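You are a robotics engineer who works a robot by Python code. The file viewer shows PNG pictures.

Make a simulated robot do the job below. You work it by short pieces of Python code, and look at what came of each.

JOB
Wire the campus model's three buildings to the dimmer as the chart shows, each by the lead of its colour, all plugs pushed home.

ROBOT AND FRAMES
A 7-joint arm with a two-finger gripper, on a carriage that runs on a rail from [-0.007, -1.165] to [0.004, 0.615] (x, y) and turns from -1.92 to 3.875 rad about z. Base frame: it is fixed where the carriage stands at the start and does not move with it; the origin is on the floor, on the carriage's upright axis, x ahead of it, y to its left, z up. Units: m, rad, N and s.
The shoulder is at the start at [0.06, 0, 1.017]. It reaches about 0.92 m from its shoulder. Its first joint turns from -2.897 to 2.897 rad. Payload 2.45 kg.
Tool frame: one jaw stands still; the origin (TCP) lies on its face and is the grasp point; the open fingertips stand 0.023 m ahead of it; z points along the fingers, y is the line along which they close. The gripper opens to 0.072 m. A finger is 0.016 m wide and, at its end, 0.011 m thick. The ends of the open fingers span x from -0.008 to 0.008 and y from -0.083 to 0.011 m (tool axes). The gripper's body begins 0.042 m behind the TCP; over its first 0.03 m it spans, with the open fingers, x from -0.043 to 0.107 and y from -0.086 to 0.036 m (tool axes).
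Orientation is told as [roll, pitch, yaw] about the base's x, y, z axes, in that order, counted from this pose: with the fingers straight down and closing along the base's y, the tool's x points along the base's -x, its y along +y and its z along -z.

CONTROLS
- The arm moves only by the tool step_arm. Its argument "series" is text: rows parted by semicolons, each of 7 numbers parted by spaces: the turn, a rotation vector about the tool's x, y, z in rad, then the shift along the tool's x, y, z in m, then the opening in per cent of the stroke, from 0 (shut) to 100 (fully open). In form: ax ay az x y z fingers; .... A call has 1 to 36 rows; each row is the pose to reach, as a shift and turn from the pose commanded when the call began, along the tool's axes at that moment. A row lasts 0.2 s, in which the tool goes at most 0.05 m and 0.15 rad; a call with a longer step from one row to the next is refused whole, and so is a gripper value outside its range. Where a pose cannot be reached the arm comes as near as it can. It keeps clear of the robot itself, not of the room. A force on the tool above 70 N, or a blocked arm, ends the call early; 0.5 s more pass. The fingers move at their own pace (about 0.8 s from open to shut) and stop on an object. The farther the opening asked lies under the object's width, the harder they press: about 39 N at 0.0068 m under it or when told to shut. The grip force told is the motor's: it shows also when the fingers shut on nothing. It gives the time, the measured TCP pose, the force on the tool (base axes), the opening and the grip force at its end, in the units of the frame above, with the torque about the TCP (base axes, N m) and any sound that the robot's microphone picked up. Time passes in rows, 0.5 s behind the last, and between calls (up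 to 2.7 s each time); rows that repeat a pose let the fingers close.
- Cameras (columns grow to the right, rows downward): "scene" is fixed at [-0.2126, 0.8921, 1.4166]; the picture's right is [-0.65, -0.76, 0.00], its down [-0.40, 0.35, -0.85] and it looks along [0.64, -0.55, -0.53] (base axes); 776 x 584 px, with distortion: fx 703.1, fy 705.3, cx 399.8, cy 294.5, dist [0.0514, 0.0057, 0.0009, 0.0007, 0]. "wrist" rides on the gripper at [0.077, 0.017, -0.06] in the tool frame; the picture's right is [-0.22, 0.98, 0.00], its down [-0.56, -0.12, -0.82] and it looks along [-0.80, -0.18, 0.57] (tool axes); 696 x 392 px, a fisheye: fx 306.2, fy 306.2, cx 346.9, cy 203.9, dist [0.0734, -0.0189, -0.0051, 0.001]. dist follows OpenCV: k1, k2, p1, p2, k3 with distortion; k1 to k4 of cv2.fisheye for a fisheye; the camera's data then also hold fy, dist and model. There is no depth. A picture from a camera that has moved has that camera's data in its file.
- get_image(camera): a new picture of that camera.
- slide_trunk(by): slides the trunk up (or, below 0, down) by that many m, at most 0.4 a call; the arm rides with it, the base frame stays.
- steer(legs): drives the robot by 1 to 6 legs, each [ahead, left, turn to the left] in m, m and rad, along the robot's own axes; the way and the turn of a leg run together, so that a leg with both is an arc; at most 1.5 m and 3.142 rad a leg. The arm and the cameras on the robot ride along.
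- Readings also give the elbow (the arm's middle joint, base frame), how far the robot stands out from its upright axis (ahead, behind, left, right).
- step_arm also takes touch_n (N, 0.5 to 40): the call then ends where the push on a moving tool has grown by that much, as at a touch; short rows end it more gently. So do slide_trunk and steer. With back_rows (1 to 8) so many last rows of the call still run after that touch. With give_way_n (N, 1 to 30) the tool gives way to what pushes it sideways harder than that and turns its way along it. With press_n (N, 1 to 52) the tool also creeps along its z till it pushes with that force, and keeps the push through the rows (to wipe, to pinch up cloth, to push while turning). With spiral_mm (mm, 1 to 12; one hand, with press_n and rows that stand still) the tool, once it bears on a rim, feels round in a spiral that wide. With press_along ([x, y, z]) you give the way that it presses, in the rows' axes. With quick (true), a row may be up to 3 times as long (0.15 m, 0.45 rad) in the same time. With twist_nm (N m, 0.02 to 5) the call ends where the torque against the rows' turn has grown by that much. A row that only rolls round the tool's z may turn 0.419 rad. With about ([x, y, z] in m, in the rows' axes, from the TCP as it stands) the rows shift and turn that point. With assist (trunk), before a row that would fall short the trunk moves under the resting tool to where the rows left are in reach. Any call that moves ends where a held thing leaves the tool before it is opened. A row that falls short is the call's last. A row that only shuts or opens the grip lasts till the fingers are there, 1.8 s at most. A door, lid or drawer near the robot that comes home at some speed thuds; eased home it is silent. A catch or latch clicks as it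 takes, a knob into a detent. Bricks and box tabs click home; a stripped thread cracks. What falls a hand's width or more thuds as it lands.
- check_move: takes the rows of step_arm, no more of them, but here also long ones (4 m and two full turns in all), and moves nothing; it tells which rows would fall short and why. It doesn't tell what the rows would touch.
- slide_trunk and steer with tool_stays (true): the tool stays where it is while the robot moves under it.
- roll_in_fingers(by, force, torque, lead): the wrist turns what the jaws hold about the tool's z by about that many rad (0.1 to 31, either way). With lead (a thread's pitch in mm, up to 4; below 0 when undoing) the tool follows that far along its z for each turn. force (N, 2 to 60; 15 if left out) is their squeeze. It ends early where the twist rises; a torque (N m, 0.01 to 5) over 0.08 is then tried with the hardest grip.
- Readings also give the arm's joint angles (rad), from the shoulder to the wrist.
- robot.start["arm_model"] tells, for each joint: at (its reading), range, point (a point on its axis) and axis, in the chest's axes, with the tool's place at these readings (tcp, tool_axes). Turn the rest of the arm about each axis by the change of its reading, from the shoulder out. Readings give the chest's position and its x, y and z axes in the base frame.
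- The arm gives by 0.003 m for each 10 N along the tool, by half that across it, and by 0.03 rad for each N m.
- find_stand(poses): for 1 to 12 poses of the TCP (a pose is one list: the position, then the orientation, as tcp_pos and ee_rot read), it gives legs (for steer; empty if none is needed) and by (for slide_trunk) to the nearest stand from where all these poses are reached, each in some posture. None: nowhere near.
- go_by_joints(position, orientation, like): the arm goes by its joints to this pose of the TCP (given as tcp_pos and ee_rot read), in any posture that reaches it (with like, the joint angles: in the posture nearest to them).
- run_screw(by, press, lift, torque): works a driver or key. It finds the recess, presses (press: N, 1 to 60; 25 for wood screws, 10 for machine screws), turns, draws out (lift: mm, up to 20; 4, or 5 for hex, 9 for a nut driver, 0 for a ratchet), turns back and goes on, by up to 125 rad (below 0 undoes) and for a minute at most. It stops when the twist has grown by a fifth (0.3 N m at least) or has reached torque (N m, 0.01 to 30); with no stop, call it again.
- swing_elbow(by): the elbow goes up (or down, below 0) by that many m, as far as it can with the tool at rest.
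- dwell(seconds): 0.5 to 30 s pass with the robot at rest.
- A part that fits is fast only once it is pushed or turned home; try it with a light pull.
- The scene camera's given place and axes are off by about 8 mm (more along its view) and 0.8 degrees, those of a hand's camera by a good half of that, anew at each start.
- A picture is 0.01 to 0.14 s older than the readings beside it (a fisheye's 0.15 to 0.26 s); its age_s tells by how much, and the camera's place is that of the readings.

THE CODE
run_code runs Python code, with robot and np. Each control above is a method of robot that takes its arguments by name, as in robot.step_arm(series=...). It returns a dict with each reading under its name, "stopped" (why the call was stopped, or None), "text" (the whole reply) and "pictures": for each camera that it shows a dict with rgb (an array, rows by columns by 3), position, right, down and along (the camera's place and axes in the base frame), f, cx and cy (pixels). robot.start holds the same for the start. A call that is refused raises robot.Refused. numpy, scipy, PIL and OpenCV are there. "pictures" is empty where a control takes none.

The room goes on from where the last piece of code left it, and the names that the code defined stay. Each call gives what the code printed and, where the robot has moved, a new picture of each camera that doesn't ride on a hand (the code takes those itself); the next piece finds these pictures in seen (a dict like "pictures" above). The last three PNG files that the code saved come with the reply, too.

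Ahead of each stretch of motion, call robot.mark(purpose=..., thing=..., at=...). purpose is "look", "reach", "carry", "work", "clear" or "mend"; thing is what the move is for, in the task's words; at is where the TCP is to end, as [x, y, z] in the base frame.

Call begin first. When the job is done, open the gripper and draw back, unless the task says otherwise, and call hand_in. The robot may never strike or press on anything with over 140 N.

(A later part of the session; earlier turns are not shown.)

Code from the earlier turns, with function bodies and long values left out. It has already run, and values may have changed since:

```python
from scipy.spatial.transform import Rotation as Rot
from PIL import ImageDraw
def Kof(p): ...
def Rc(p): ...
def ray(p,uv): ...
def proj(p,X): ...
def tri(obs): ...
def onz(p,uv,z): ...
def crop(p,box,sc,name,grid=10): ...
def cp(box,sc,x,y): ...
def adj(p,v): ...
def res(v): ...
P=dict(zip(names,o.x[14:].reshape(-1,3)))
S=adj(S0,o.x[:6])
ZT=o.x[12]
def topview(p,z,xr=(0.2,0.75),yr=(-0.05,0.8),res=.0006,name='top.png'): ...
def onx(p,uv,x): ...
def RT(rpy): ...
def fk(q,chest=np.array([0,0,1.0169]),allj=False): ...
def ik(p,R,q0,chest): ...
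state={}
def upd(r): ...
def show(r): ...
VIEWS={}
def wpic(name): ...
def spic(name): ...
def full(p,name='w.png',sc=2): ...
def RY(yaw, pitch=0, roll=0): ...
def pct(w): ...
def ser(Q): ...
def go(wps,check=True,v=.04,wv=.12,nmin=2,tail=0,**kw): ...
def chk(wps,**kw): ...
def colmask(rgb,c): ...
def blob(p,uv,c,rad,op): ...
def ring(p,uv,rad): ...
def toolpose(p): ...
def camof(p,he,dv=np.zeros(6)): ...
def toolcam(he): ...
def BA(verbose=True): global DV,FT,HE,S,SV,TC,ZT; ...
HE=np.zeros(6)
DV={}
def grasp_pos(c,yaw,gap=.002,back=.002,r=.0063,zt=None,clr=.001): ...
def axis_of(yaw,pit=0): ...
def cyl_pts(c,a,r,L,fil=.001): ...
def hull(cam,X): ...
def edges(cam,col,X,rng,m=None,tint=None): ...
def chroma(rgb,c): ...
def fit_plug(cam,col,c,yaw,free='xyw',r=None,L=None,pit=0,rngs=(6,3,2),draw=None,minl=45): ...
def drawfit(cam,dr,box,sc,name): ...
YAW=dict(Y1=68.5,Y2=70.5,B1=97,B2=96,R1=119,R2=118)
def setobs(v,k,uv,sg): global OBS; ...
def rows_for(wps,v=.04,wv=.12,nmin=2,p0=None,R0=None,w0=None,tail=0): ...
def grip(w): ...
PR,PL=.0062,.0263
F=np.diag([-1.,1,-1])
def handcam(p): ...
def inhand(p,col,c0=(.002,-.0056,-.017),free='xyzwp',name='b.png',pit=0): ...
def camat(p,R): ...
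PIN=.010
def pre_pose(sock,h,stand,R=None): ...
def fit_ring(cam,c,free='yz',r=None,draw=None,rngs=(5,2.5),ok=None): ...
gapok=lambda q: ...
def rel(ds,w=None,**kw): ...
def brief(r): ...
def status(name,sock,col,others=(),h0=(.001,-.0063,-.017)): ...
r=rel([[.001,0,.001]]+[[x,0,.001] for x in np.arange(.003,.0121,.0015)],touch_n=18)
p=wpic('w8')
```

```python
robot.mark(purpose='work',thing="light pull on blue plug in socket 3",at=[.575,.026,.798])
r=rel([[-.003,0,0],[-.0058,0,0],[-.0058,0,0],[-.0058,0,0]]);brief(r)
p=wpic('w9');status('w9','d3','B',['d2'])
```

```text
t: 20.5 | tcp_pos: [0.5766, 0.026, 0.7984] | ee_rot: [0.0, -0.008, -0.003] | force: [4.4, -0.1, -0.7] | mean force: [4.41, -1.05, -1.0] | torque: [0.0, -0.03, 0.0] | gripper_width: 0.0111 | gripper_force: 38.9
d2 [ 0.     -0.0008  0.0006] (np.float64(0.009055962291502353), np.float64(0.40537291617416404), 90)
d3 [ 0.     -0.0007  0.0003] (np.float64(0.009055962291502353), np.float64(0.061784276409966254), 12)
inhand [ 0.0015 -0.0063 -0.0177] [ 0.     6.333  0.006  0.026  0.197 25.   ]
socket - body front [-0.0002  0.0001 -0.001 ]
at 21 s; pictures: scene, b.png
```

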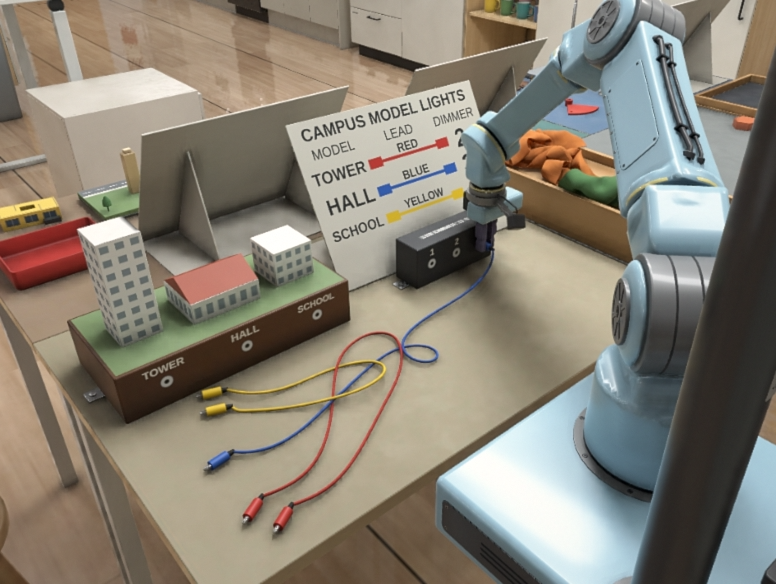

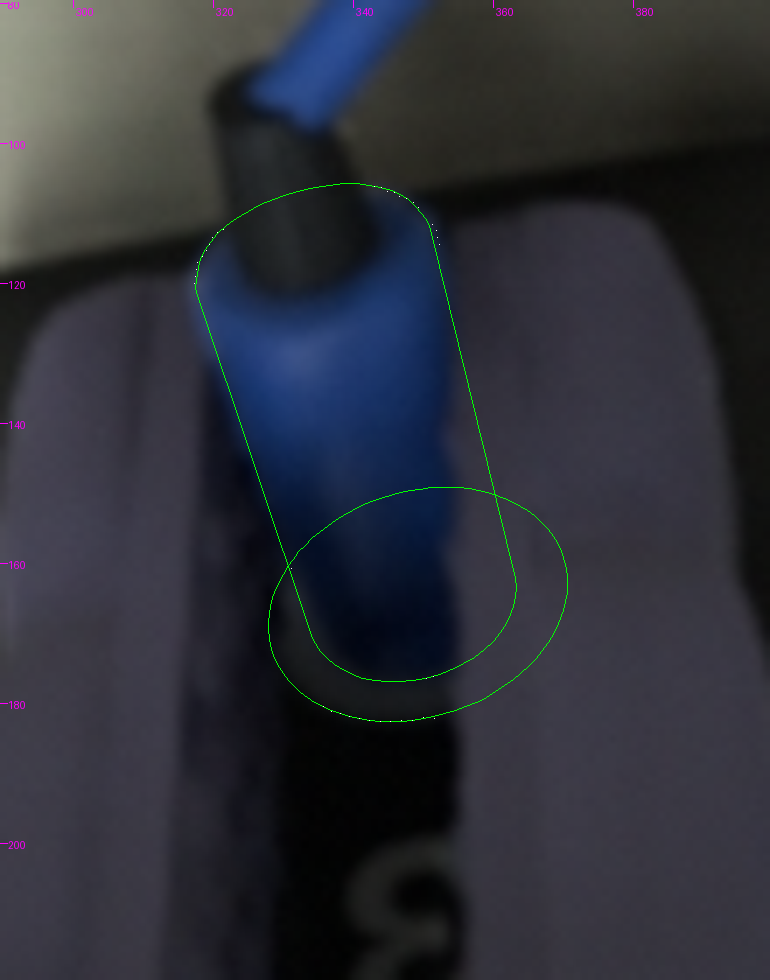

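```python
def release(what,w=.026):
    p_=state['p'].copy();robot.mark(purpose='clear',thing=what,at=(p_+[-.012,.003,.055]).tolist())
    ds=[[.001,0,0],[.001,.001,0],[.001,.003,.0],[0,.0035,.008],[-.003,.0035,.025],[-.008,.0035,.044],[-.012,.0035,.055]]
    r=rel(ds,w=w);brief(r);return r
release('blue plug in dimmer socket 3')
p=wpic('w10');crop(p,(230,0,530,200),4,'a.png',20)
spic('s10')
C=VIEWS['s10'];Sn=dict(S);Sn['rgb']=C['rgb'];dr=[]
for k in ['R2','R1','B1','Y1','Y2']:
    f=fit_plug(Sn,k[0],P[k],YAW[k],'xyw',draw=dr,rngs=(3,2));print(k,f[0]-P[k],np.round(f[1:],4))
```

```text
t: 22.4 | tcp_pos: [0.5624, 0.0306, 0.853] | ee_rot: [0.0, -0.008, -0.003] | force: [-0.3, 0.2, 0.0] | torque: [0.01, 0.0, -0.01] | gripper_width: 0.0262 | gripper_force: 0.0
R2 [-0.0004  0.0007  0.    ] [120.3109   0.       0.0062   0.0263   0.2402  60.    ]
R1 [-0.0004  0.0007  0.    ] [120.2386   0.       0.0062   0.0263   0.2367  60.    ]
B1 [0.0001 0.0005 0.    ] [98.1083  0.      0.0062  0.0263  0.2634 51.    ]
Y1 [ 0.0003 -0.0008  0.    ] [67.3523  0.      0.0062  0.0263  0.1402 39.    ]
Y2 [ 0.0011 -0.0008  0.    ] [67.9098  0.      0.0062  0.0263  0.3586 53.    ]
at 22 s; pictures: scene, a.png
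```

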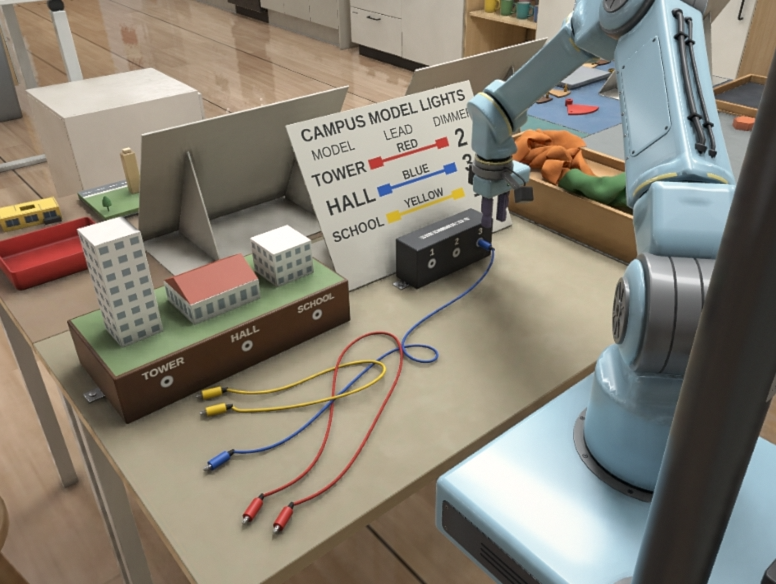

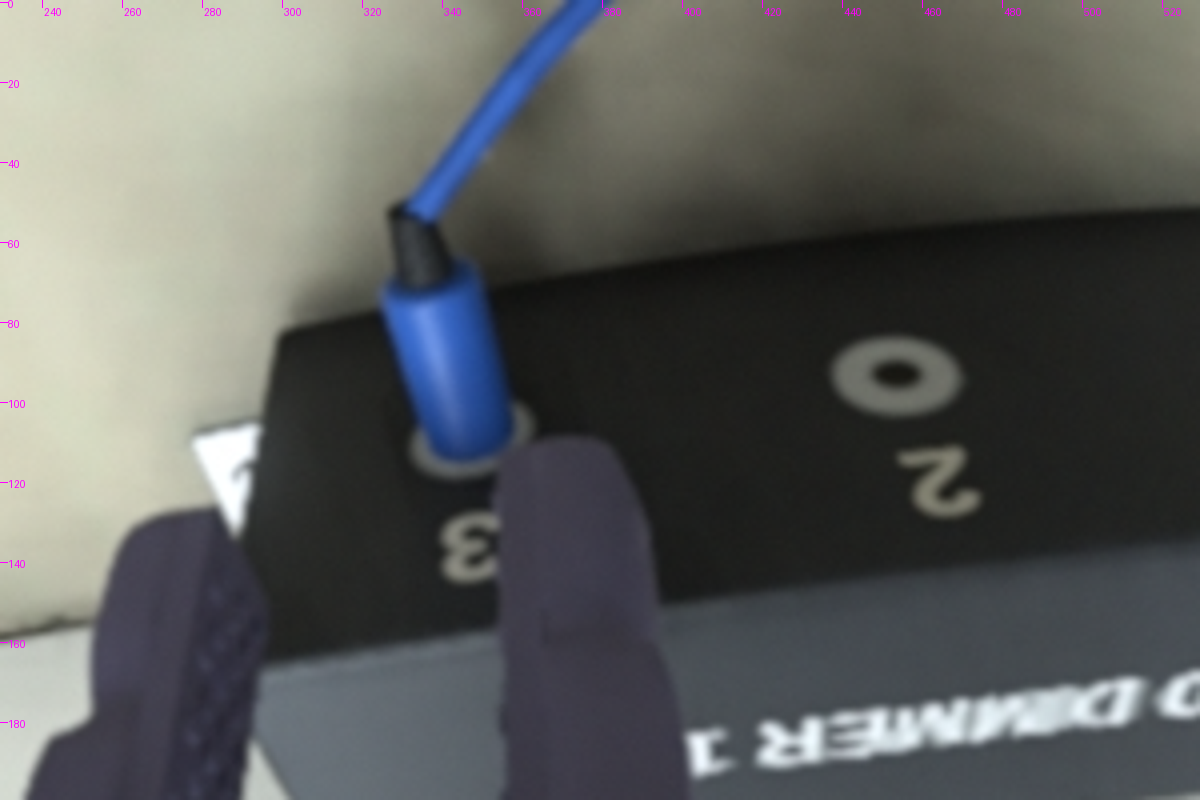

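```python
def hover(k,what,via=(),w=.026,up=.03,gap=.002):
    g=grasp_pos(P[k],YAW[k],gap=gap,back=.002,r=PR)
    robot.mark(purpose='reach',thing=what,at=g.tolist())
    r=go(list(via)+[(g+[0,0,up],RY(YAW[k]),w)],tail=1);brief(r);return r
def look_plug(k,name,name2='a.png',others=()):
    p=wpic(name);C=camof(p,HE);dr=[]
    for kk in (k,)+tuple(others):
        c0=P[kk].copy();c0[2]=ZT+.0063
        f=fit_plug(C,kk[0],c0,YAW[kk],'xyw',draw=dr,rngs=(10,5,3,2));print(kk,f[0],f[0]-P[kk],np.round(f[1:],4))
        if kk==k: out=f
    drawfit(C,dr,(130,0,560,280),3,name2);return out
hover('R2',"red lead's first plug",via=[([.50,.16,.88],RY(22),.026),([.37,.50,.87],RY(95),.026)])
f=look_plug('R2','w11',others=('R1',))
```

```text
rows 21 err [-0.0008 -0.0003  0.0028] [0.0002 0.0036 0.0025] stopped None
t: 26.8 | tcp_pos: [0.3099, 0.6223, 0.7969] | ee_rot: [0.003, -0.002, 2.092] | force: [0.7, 1.0, -0.2] | torque: [0.02, -0.01, 0.02] | gripper_width: 0.0262 | gripper_force: 0.0
R2 [0.3168 0.6289 0.7464] [-0.      0.0005  0.0002] [119.4587   0.       0.0062   0.0263   0.2178 135.    ]
R1 [0.351  0.6488 0.7464] [-0.0003  0.0008  0.0001] [119.2216   0.       0.0062   0.0263   0.0183 109.    ]
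at 27 s; pictures: scene, a.png
```

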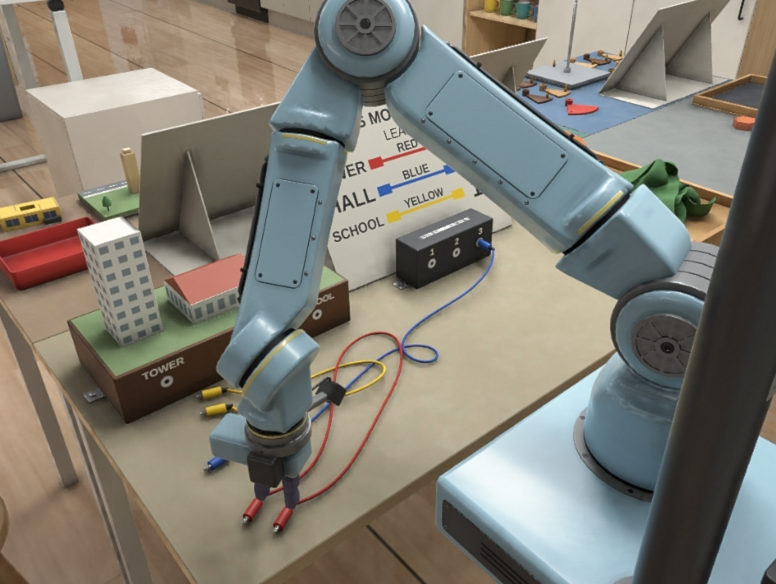

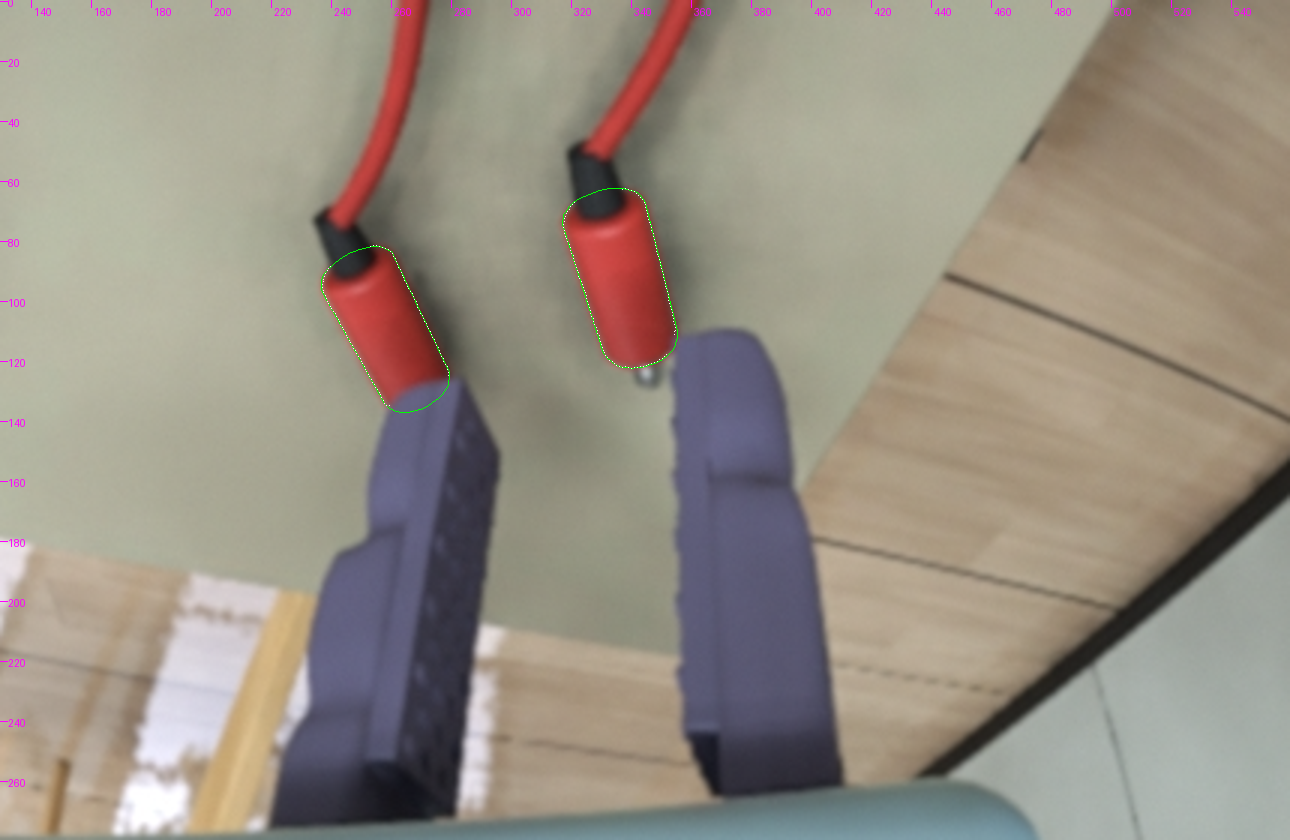

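```python
C=camof(VIEWS['w10'],HE)
for k in('d1','d2'):
    q=fit_ring(C,P[k],'yz');print(k,q[0]-P[k],q[1:]);setobs('w10',k,proj(C,q[0]),.3)
C=camof(VIEWS['w11'],HE)
for k in('R1','R2'):
    q=fit_plug(C,'R',P[k],YAW[k],'xywrl');setobs('w11',k,proj(C,q[0]),.4)
BA(False)
state['Rc']=state['R'].copy()
def blendR(a,b,f): return Rot.from_rotvec(f*Rot.from_matrix(b@a.T).as_rotvec()).as_matrix()@a
def go(wps,v=.04,wv=.12,nmin=2,tail=0,**kw):
    Q=rows_for(wps,v,wv,nmin,R0=state['Rc'],tail=tail)
    r=upd(robot.step_arm(series=ser(Q),**kw));state['w']=wps[-1][2]
    state['Rc']=blendR(wps[-1][1],state['R'],.35) if r['stopped'] is None else state['R'].copy()
    print('rows',len(Q),'err',(state['p']-np.array(wps[-1][0])).round(4),Rot.from_matrix(state['R']@wps[-1][1].T).as_rotvec().round(4),'stopped',r['stopped']);return r
def rel(ds,w=None,**kw):
    w=state['w'] if w is None else w
    Q=[np.r_[0,0,0,state['Rc'].T@np.array(d),pct(w)] for d in ds]
    r=upd(robot.step_arm(series=ser(Q),**kw));state['w']=w;return r
def take(k,f,name,w=.026,gap=.0018):
    P[k+'now']=f[0];g=grasp_pos(f[0],f[1],gap=gap,back=.002,r=PR,clr=.0008)
    r=go([(g,RY(f[1]),w)],v=.012,touch_n=4);brief(r)
    if r['stopped'] is not None: return None
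    r=grip(0);brief(r)
    p=wpic(name);C=camof(p,HE);zz=ZT+.0063-C['t'][2];print('plug z in hand by table',zz)
    return inhand(p,k[0],c0=(.001,-.0063,zz),free='xywrl')
f=look_plug('R2','w11')
h=take('R2',f,'w12')
```

```text
d1 [ 0.     -0.0003  0.0002] (np.float64(0.009055962291502353), np.float64(0.08907477313978526), 90)
d2 [ 0.     -0.0002  0.0001] (np.float64(0.009055962291502353), np.float64(0.1374939283070011), 90)
cost 28.559214401170486 HE [ 0.0003 -0.0043 -0.0061 -0.0001 -0.0061 -0.004 ] sd [0.0004 0.0004 0.0007 0.0013 0.0016 0.0015] SV [ 0.0177 -0.0115 -0.0101  0.0119  0.0033  0.0046] ZT 0.7402324546214546 0.0009075409348327511 FT [-0.0003 -0.0007  0.0001]
B1 [0.4476 0.6411 0.7466] [0.0006 0.0006 0.0009]
B2 [0.4086 0.637  0.7466] [0.0005 0.0005 0.0009]
R1 [0.3512 0.6481 0.7464] [0.0004 0.0005 0.0009]
R2 [0.3168 0.6285 0.7464] [0.0004 0.0005 0.0008]
Y1 [0.5714 0.5864 0.7468] [0.0015 0.0007 0.0011]
Y2 [0.5351 0.5989 0.7466] [0.0011 0.0006 0.001 ]
d1 [0.5912 0.1414 0.7807] [0.0008 0.0006 0.001 ]
d2 [0.591  0.0812 0.7807] [0.0009 0.0004 0.001 ]
d3 [0.5907 0.0209 0.7807] [0.001  0.0005 0.0011]
hall [0.5924 0.5119 0.7815] [0.001  0.0006 0.001 ]
school [0.5918 0.3869 0.7814] [0.0012 0.0008 0.001 ]
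tower [0.5931 0.6369 0.7815] [0.001  0.0007 0.0009]
R2 [0.3168 0.6288 0.7465] [0.     0.0003 0.0001] [119.4381   0.       0.0062   0.0263   0.2315 135.    ]
rows 4 err [ 0.0012  0.0012 -0.0001] [0.0011 0.0041 0.0004] stopped None
t: 28.6 | tcp_pos: [0.312, 0.6243, 0.7639] | ee_rot: [0.003, -0.003, 2.085] | force: [-0.2, 0.3, 0.0] | torque: [-0.01, 0.02, -0.01] | gripper_width: 0.0262 | gripper_force: 0.1
t: 29.4 | tcp_pos: [0.3118, 0.6242, 0.7639] | ee_rot: [-0.005, -0.005, 2.084] | force: [-0.4, 0.1, -0.2] | mean force: [-0.14, -0.04, 0.03] | torque: [-0.01, 0.01, 0.0] | gripper_width: 0.0111 | gripper_force: 38.6
plug z in hand by table -0.017427506754286393
inhand xywrl [ 0.0006 -0.0059 -0.0174] [-0.2511  0.      0.0062  0.0266  0.0313 56.    ]
at 29 s; pictures: scene, a.png, b.png
```

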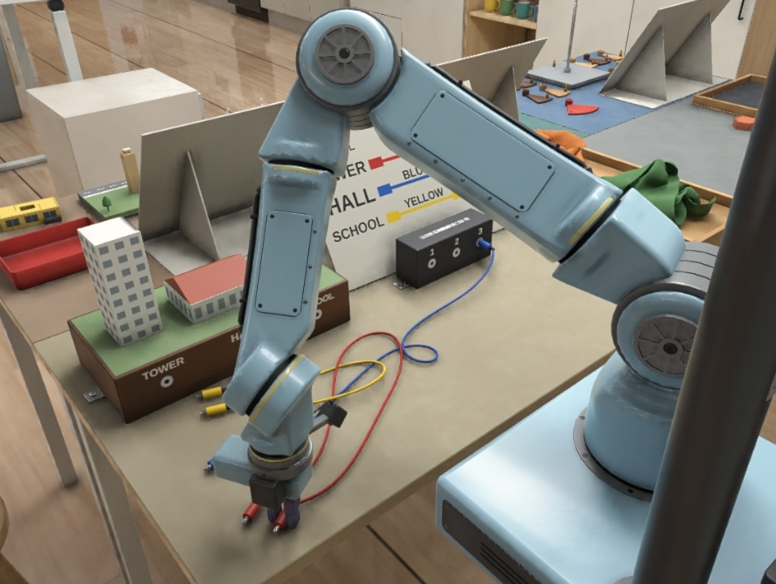

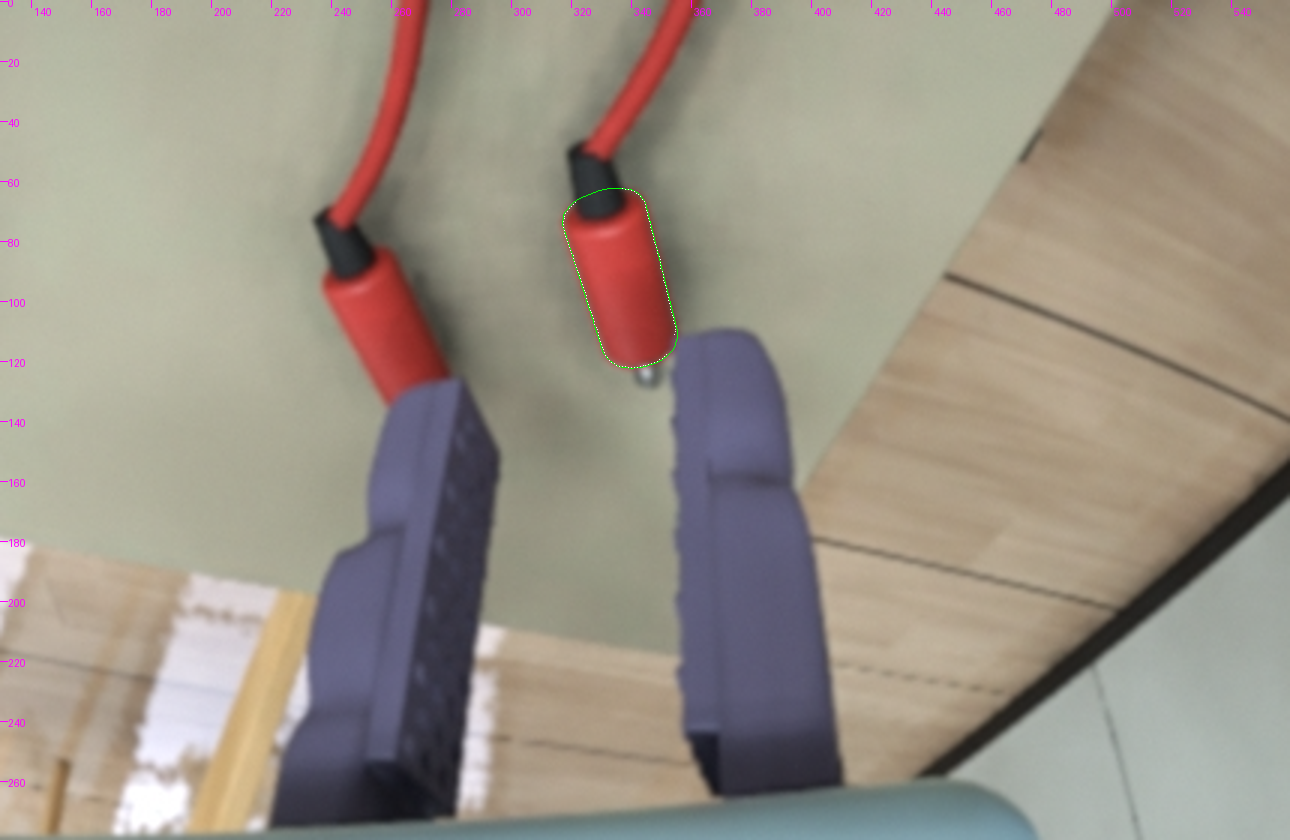

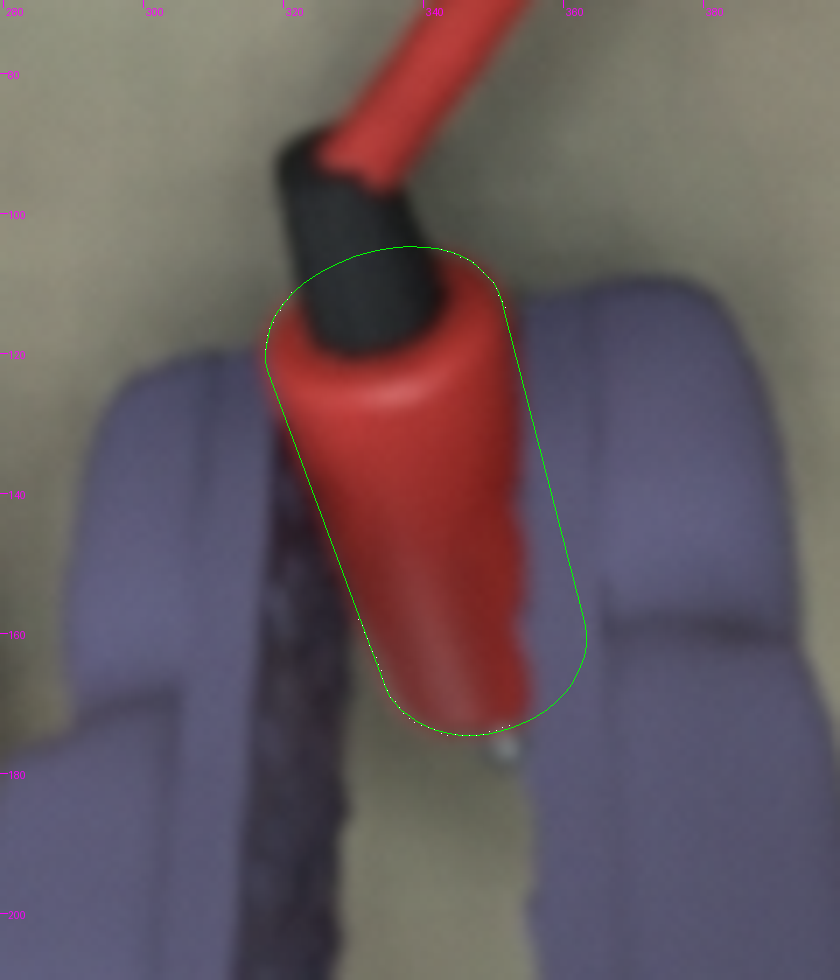

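```python
ZB=np.array([0,0,.0005])
def carry(sock,h,via,what,stand=.008):
    t=pre_pose(sock,h,stand)+ZB
    robot.mark(purpose='carry',thing=what,at=t.tolist())
    r=go(list(via)+[(t+[-.022,0,.006],RY(0),0),(t,RY(0),0)],v=.036,tail=1);brief(r);return r
def lineup(name,sock,col,h,others=()):
    p=wpic(name);C=camof(p,HE);dr=[];ds=[]
    for k in others:
        f=fit_ring(C,P[k],'yz',draw=dr,rngs=(8,4,2.5));print(k,f[0]-P[k],f[1:]);ds.append(f[0]-P[k])
    try:
        f=fit_ring(C,P[sock]+(np.mean(ds,0) if ds else 0),'yz',draw=dr,ok=gapok,rngs=(4,2.5));print(sock,f[0]-P[sock],f[1:]);so=f[0]
    except Exception as e: print('no ring');so=P[sock]
    H=handcam(p);g=fit_plug(H,col,np.array(h),0,'xywrl',draw=dr,minl=15);print('inhand',g[0],np.round(g[1:],4))
    tip=C['t']+C['R']@F@(g[0]+[PL/2+PIN,0,0]);print('socket - tip',so-tip)
    drawfit(C,dr,(200,60,520,260),4,'a.png');return so-tip
hR=h[0];p_=state['p']
carry('d2',hR,[(p_+[.003,-.01,.045],RY(114),0),([.37,.45,.86],RY(65),0),([.46,.2,.855],RY(12),0)],'red plug to dimmer socket 2')
d=lineup('w13','d2','R',hR,['d1'])
```

```text
rows 24 err [-0.002  -0.0018 -0.0008] [ 0.003 -0.    -0.004] stopped None
t: 34.4 | tcp_pos: [0.5572, 0.0853, 0.7978] | ee_rot: [0.003, 0.0, -0.004] | force: [-0.4, -0.1, 0.3] | torque: [-0.01, 0.02, 0.01] | gripper_width: 0.0111 | gripper_force: 38.5
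d1 [ 0.     -0.0003  0.0009] (np.float64(0.009055962291502353), np.float64(0.3466107737218571), 90)
d2 [ 0.     -0.0001  0.0009] (np.float64(0.009055962291502353), np.float64(0.08545043175365946), 33)
inhand [ 0.0007 -0.006  -0.0174] [-0.4175  0.      0.0062  0.027   0.2409 73.    ]
socket - tip [0.0097 0.0015 0.001 ]
at 34 s; pictures: scene, a.png
```

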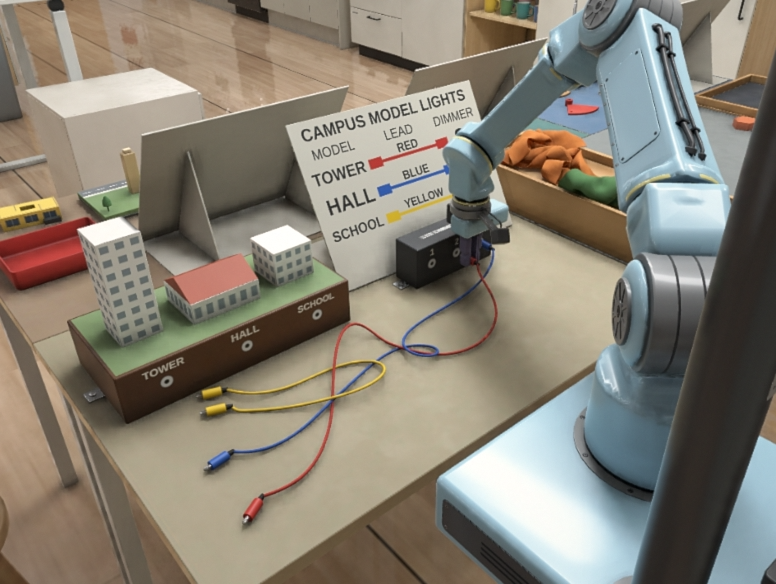

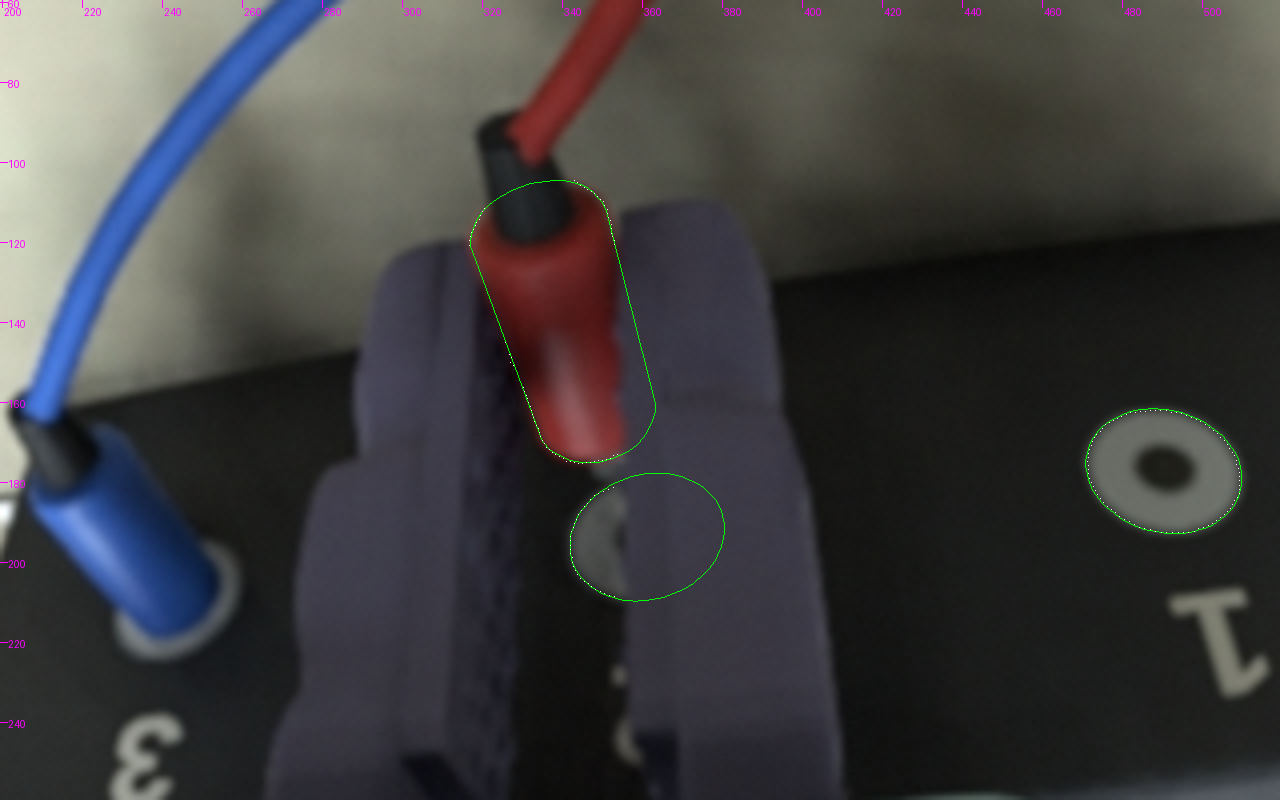

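```python
def insert(d,what,dy,dz,tn=16):
    D=d[0]+PIN+.0013+.0042
    robot.mark(purpose='work',thing=what,at=(state['p']+[d[0]+PIN+.0013,dy,dz]).tolist())
    xs=[.002,.0045]+list(np.linspace(.0045,D,int(np.ceil((D-.0045)/.0024))+1)[1:])
    r=rel([[x,dy*(1 if i else .7),dz*(1 if i else .7)] for i,x in enumerate(xs)]+[[D,dy,dz]],touch_n=tn);brief(r);return r
r=insert(d,'push red plug home in dimmer socket 2',.0011,.0015)
p=wpic('w14');status('w14','d2','R',['d1'],h0=hR)
```

```text
t: 37.5 | tcp_pos: [0.5774, 0.0874, 0.7999] | ee_rot: [0.006, 0.018, -0.008] | force: [-2.7, 1.9, 2.2] | torque: [-0.02, 0.06, -0.01] | gripper_width: 0.0111 | gripper_force: 39.1 | heard: snap | stopped in row 12: the force on the tool changed by as much as was asked; the commanded pose now lies on the row's line, as far along as the tool got
d1 [ 0.      0.0001 -0.0004] (np.float64(0.009055962291502353), np.float64(0.25696067234093123), 90)
no ring
inhand [ 0.0002 -0.0059 -0.0175] [ 0.     0.18   0.006  0.026  0.25  50.   ]
socket - body front [ 0.0013  0.0001 -0.0011]
at 37 s; pictures: scene, b.png
```

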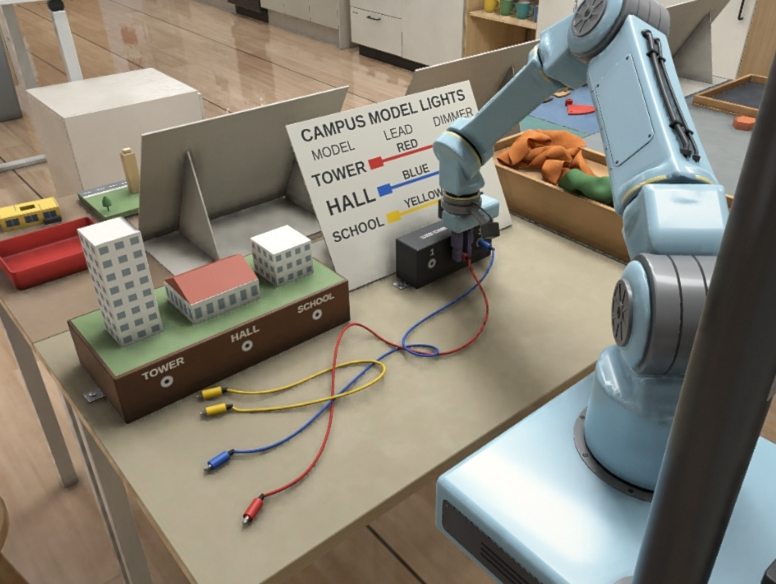

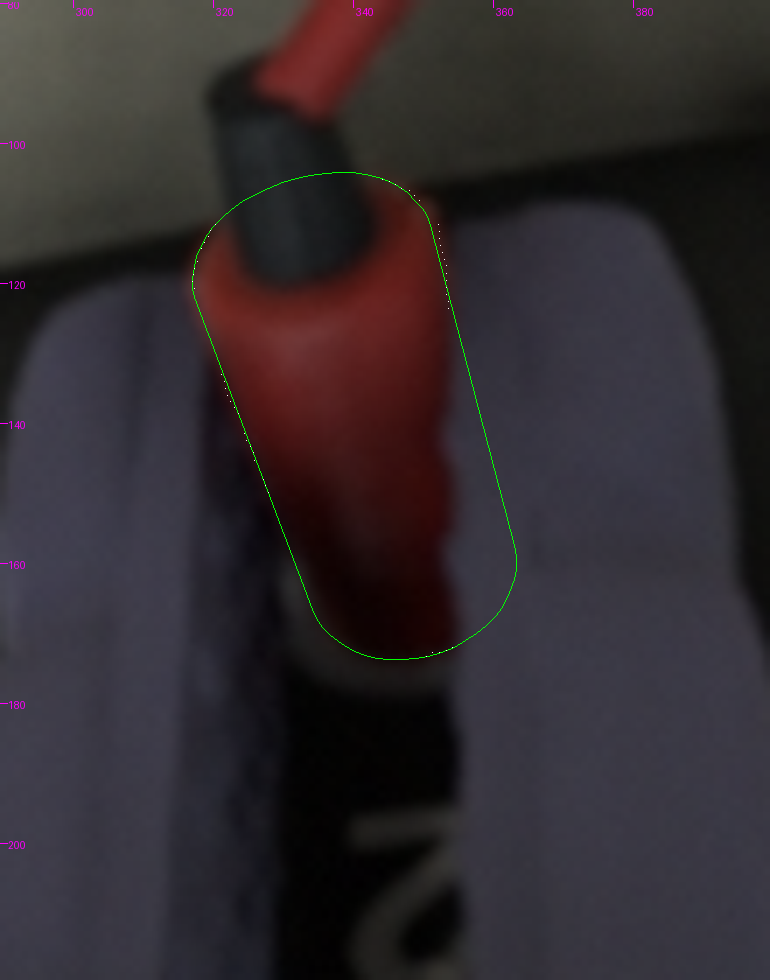

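```python
def pull(what,target=3.5):
    f=state['r']['force'][0];b=(target-f)/3000
    robot.mark(purpose='work',thing='light pull on '+what,at=(state['p']-[.0003,0,0]).tolist());x0=state['p'][0]
    r=rel([[-b,0,0]]*3);brief(r);print('moved',state['p'][0]-x0);return r
r=pull('red plug in socket 2')
p=wpic('w15');status('w15','d2','R',['d1'],h0=hR)
```

```text
t: 38.1 | tcp_pos: [0.5773, 0.0874, 0.7998] | ee_rot: [0.005, 0.013, -0.006] | force: [4.6, 0.0, -0.4] | mean force: [3.6, -0.54, -0.85] | torque: [0.0, -0.02, -0.01] | gripper_width: 0.0111 | gripper_force: 38.6
moved -9.999999999998899e-05
d1 [ 0.     -0.0004  0.    ] (np.float64(0.009055962291502353), np.float64(0.3543860550492195), 90)
no ring
inhand [ 0.0003 -0.0059 -0.0169] [ 0.     5.848  0.006  0.026  0.218 52.   ]
socket - body front [ 0.0008  0.0003 -0.0031]
at 38 s; pictures: scene, b.png
```

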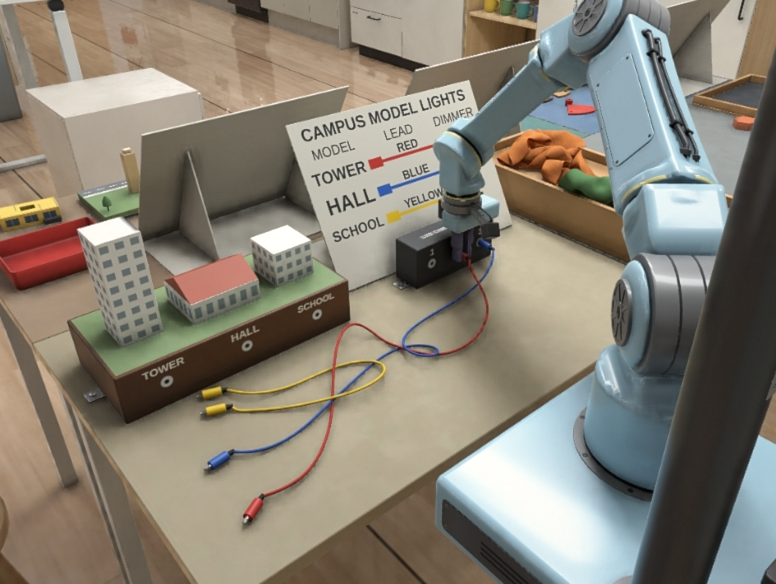

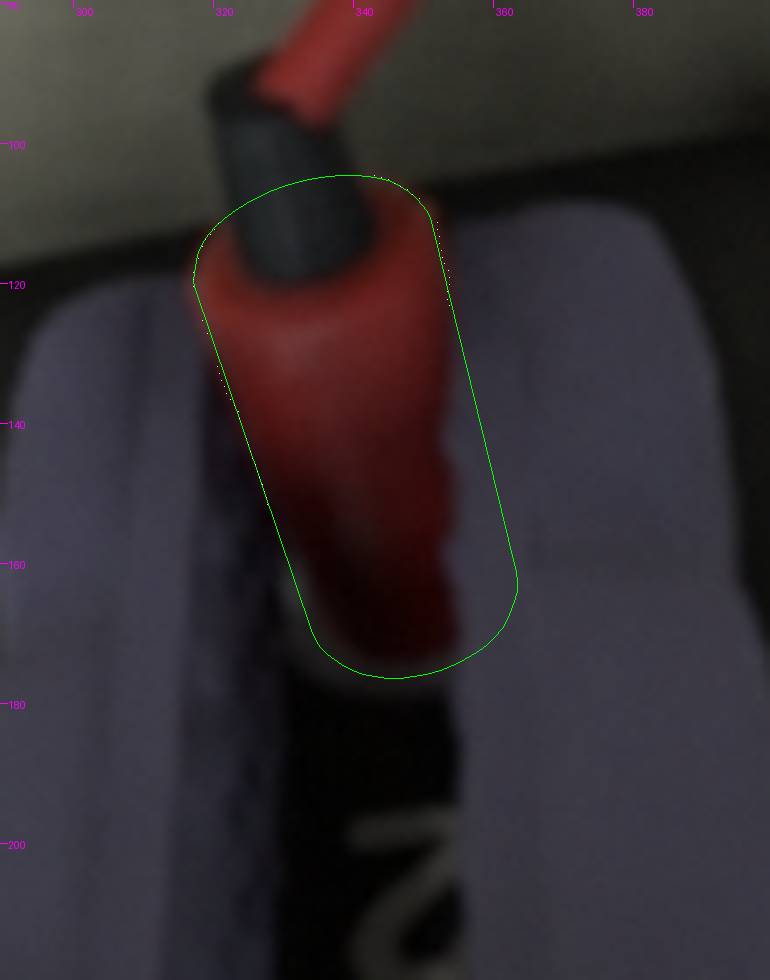

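```python
release('red plug in dimmer socket 2')
p=wpic('w16');crop(p,(200,0,530,200),4,'a.png',20);spic('s16')
# housing outline drawn over the start picture and the wrist picture
def box_edges(lo,hi):
    c=np.array([[x,y,z] for x in(lo[0],hi[0]) for y in(lo[1],hi[1]) for z in(lo[2],hi[2])])
    return [(c[i],c[j]) for i in range(8) for j in range(i) if (c[i]!=c[j]).sum()==1]
def overlay(cam,t,R,boxes,box,sc,name):
    im=crop(cam,box,sc,None,20);d=ImageDraw.Draw(im)
    for (lo,hi),col in boxes:
        for a,b in box_edges(lo,hi):
            L_=t+np.linspace(a,b,12)@R.T;uv=(proj(cam,L_)+.5-box[:2])*sc;d.line([tuple(x) for x in uv],fill=col)
    im.save(name)
BX=[(((-.019,-.086,-.072),(.019,.028,-.042)),(255,255,0))]
Sn=dict(S);Sn['rgb']=VIEWS['s4']['rgb'];C=camof(VIEWS['w4'],HE,DV['w4'])
overlay(Sn,C['t'],C['R'],BX,(150,370,320,500),7,'b.png')
Sn=dict(S);C=camof(VIEWS['w0'],HE,DV['w0'])
overlay(Sn,C['t'],C['R'],BX,(600,220,776,390),6,'c.png')
for uv in [(89,360),(103,295),(115,280),(450,260),(476,285)]: print(uv,onx(TC,uv,.019))
```

```text
t: 40.0 | tcp_pos: [0.5659, 0.0897, 0.8538] | ee_rot: [0.003, 0.013, -0.006] | force: [-0.7, 0.1, 0.2] | torque: [0.01, -0.01, 0.0] | gripper_width: 0.0266 | gripper_force: 0.1
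(89, 360) [ 0.019  -0.0754 -0.0686]
(103, 295) [ 0.019  -0.0764 -0.0481]
(115, 280) [ 0.019  -0.0723 -0.043 ]
(450, 260) [ 0.019   0.0219 -0.0429]
(476, 285) [ 0.019   0.0262 -0.0489]
at 40 s; pictures: scene, a.png, b.png, c.png
```

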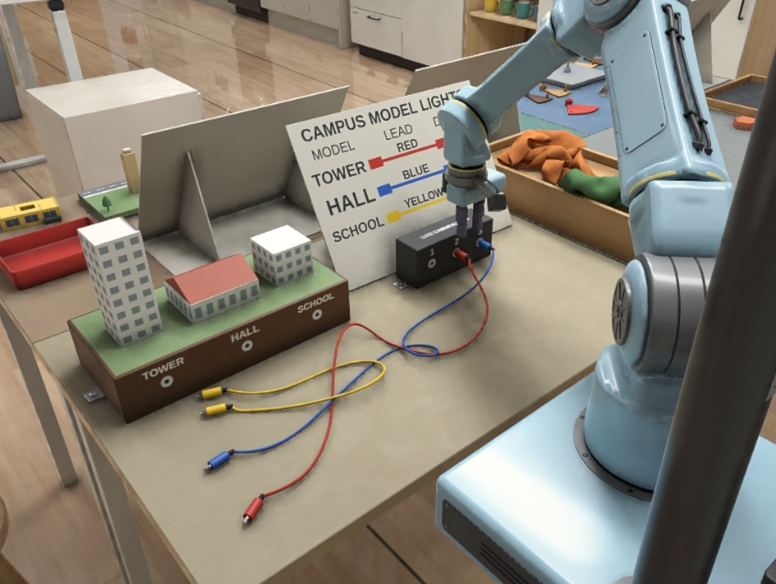

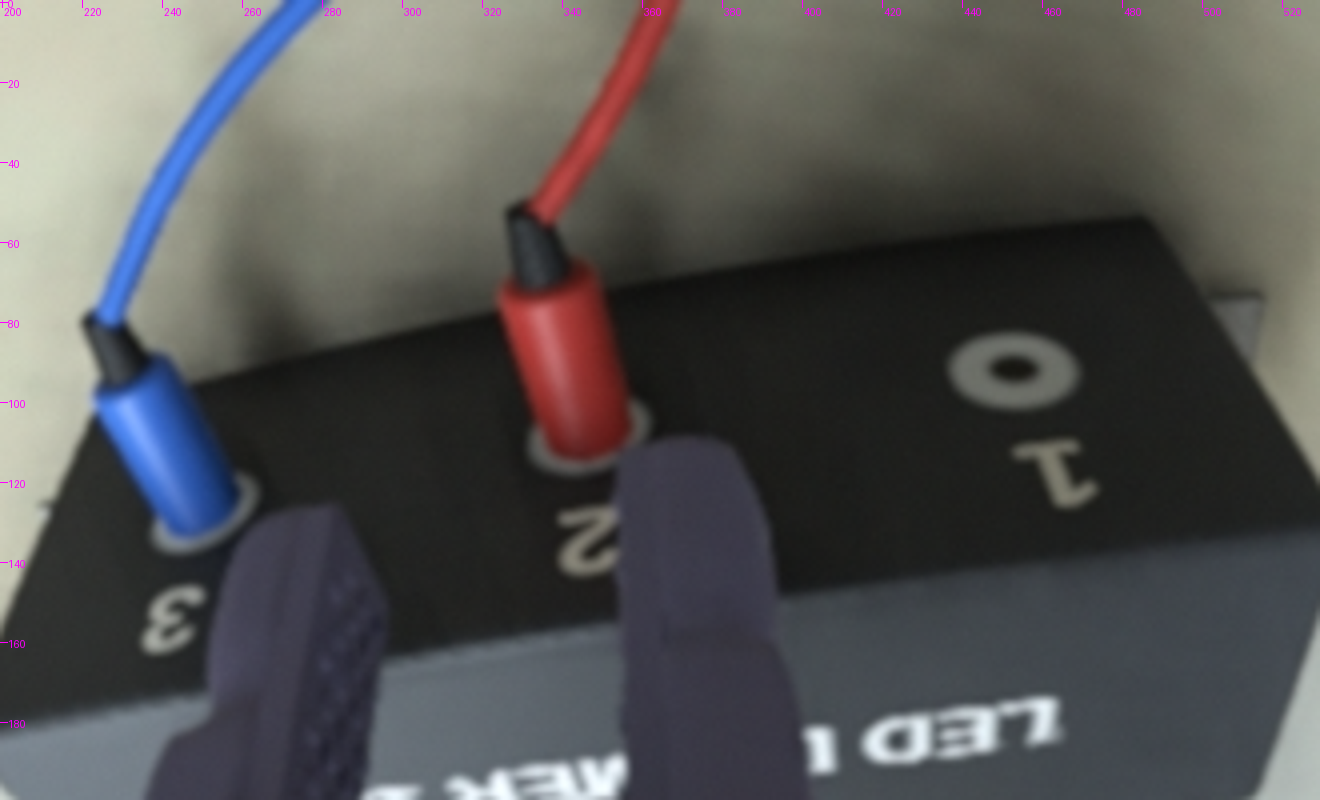

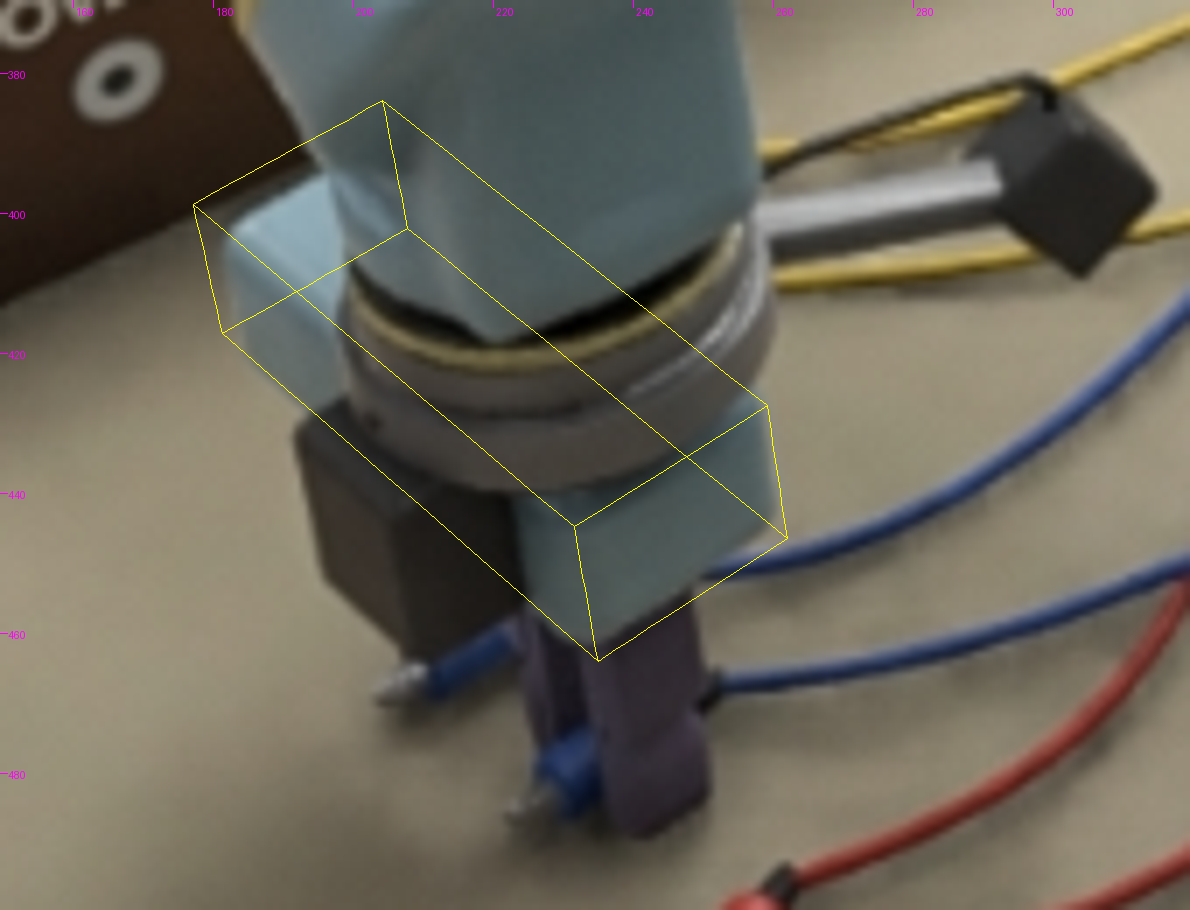

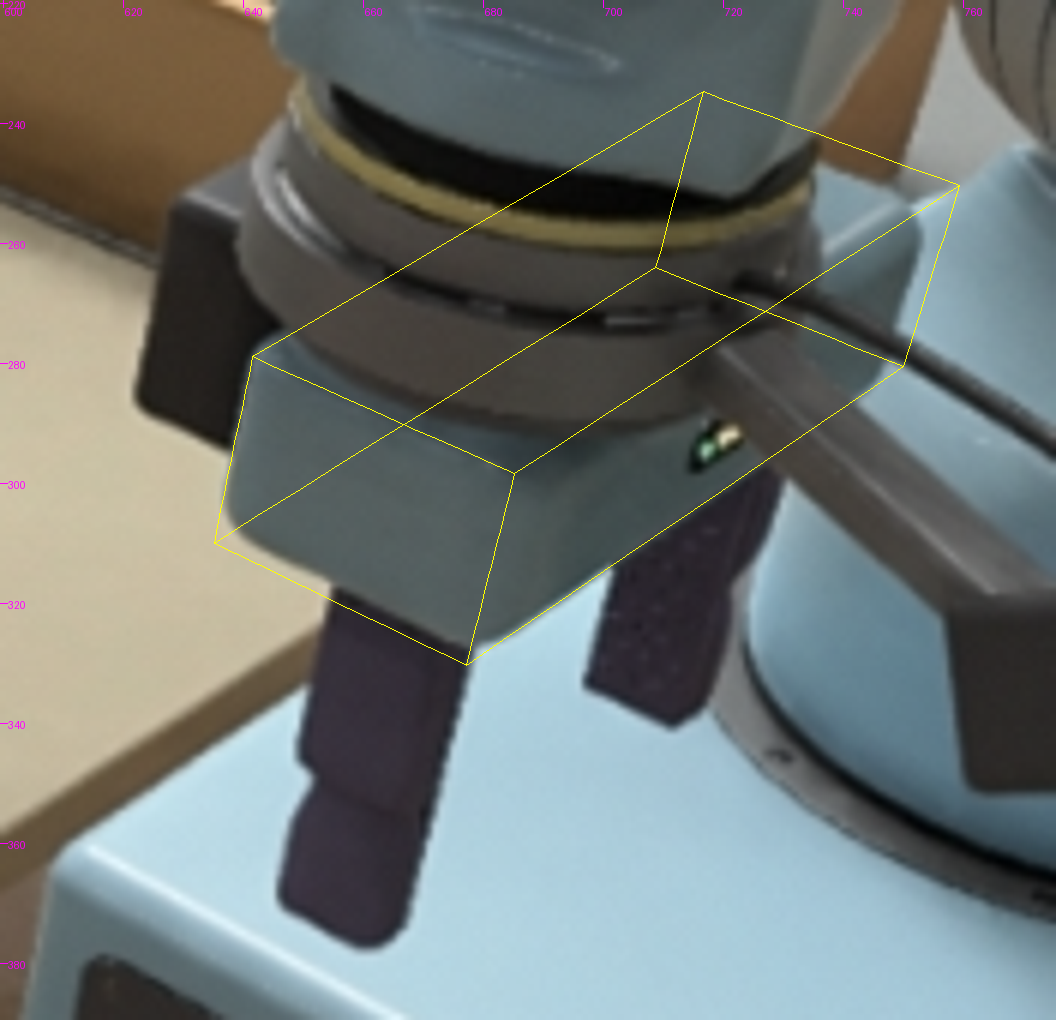

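```python
WY=.046;GAPY=WY-2*PR-.0035
print(onz(S,(437,482),.85))
g=grasp_pos(P['Y2'],70,gap=GAPY,r=PR);print(g,'housing corner x',(g+RY(70)@[-.019,-.079,0])[0])
YAW['Y2']=70
hover('Y2',"yellow lead's first plug",via=[([.515,.30,.875],RY(25),WY),([.50,.54,.85],RY(64),WY)],w=WY,gap=GAPY)
f=look_plug('Y2','w17',others=('Y1','B1'))
full(VIEWS['w17'])
```

```text
[0.1702 0.5235 0.85  ]
[0.5003 0.6094 0.7642] housing corner x 0.5810403047026536
rows 16 err [ 0.001  -0.      0.0051] [ 0.0012  0.0177 -0.0088] stopped None
t: 43.4 | tcp_pos: [0.5013, 0.6094, 0.7993] | ee_rot: [0.017, 0.005, 1.213] | force: [1.0, -0.3, -0.2] | torque: [0.04, 0.0, 0.05] | gripper_width: 0.0461 | gripper_force: 0.1
Y2 [0.5367 0.5982 0.7465] [ 0.0016 -0.0007 -0.0001] [ 70.2367   0.       0.0062   0.0263   0.0051 133.    ]
Y1 [0.573  0.5855 0.7465] [ 0.0016 -0.0008 -0.0002] [70.2217  0.      0.0062  0.0263  0.0162 79.    ]
B1 [0.4484 0.6407 0.7465] [ 0.0008 -0.0004 -0.0001] [ 96.2314   0.       0.0062   0.0263   0.007  130.    ]
at 43 s; pictures: scene, a.png, w.png
```

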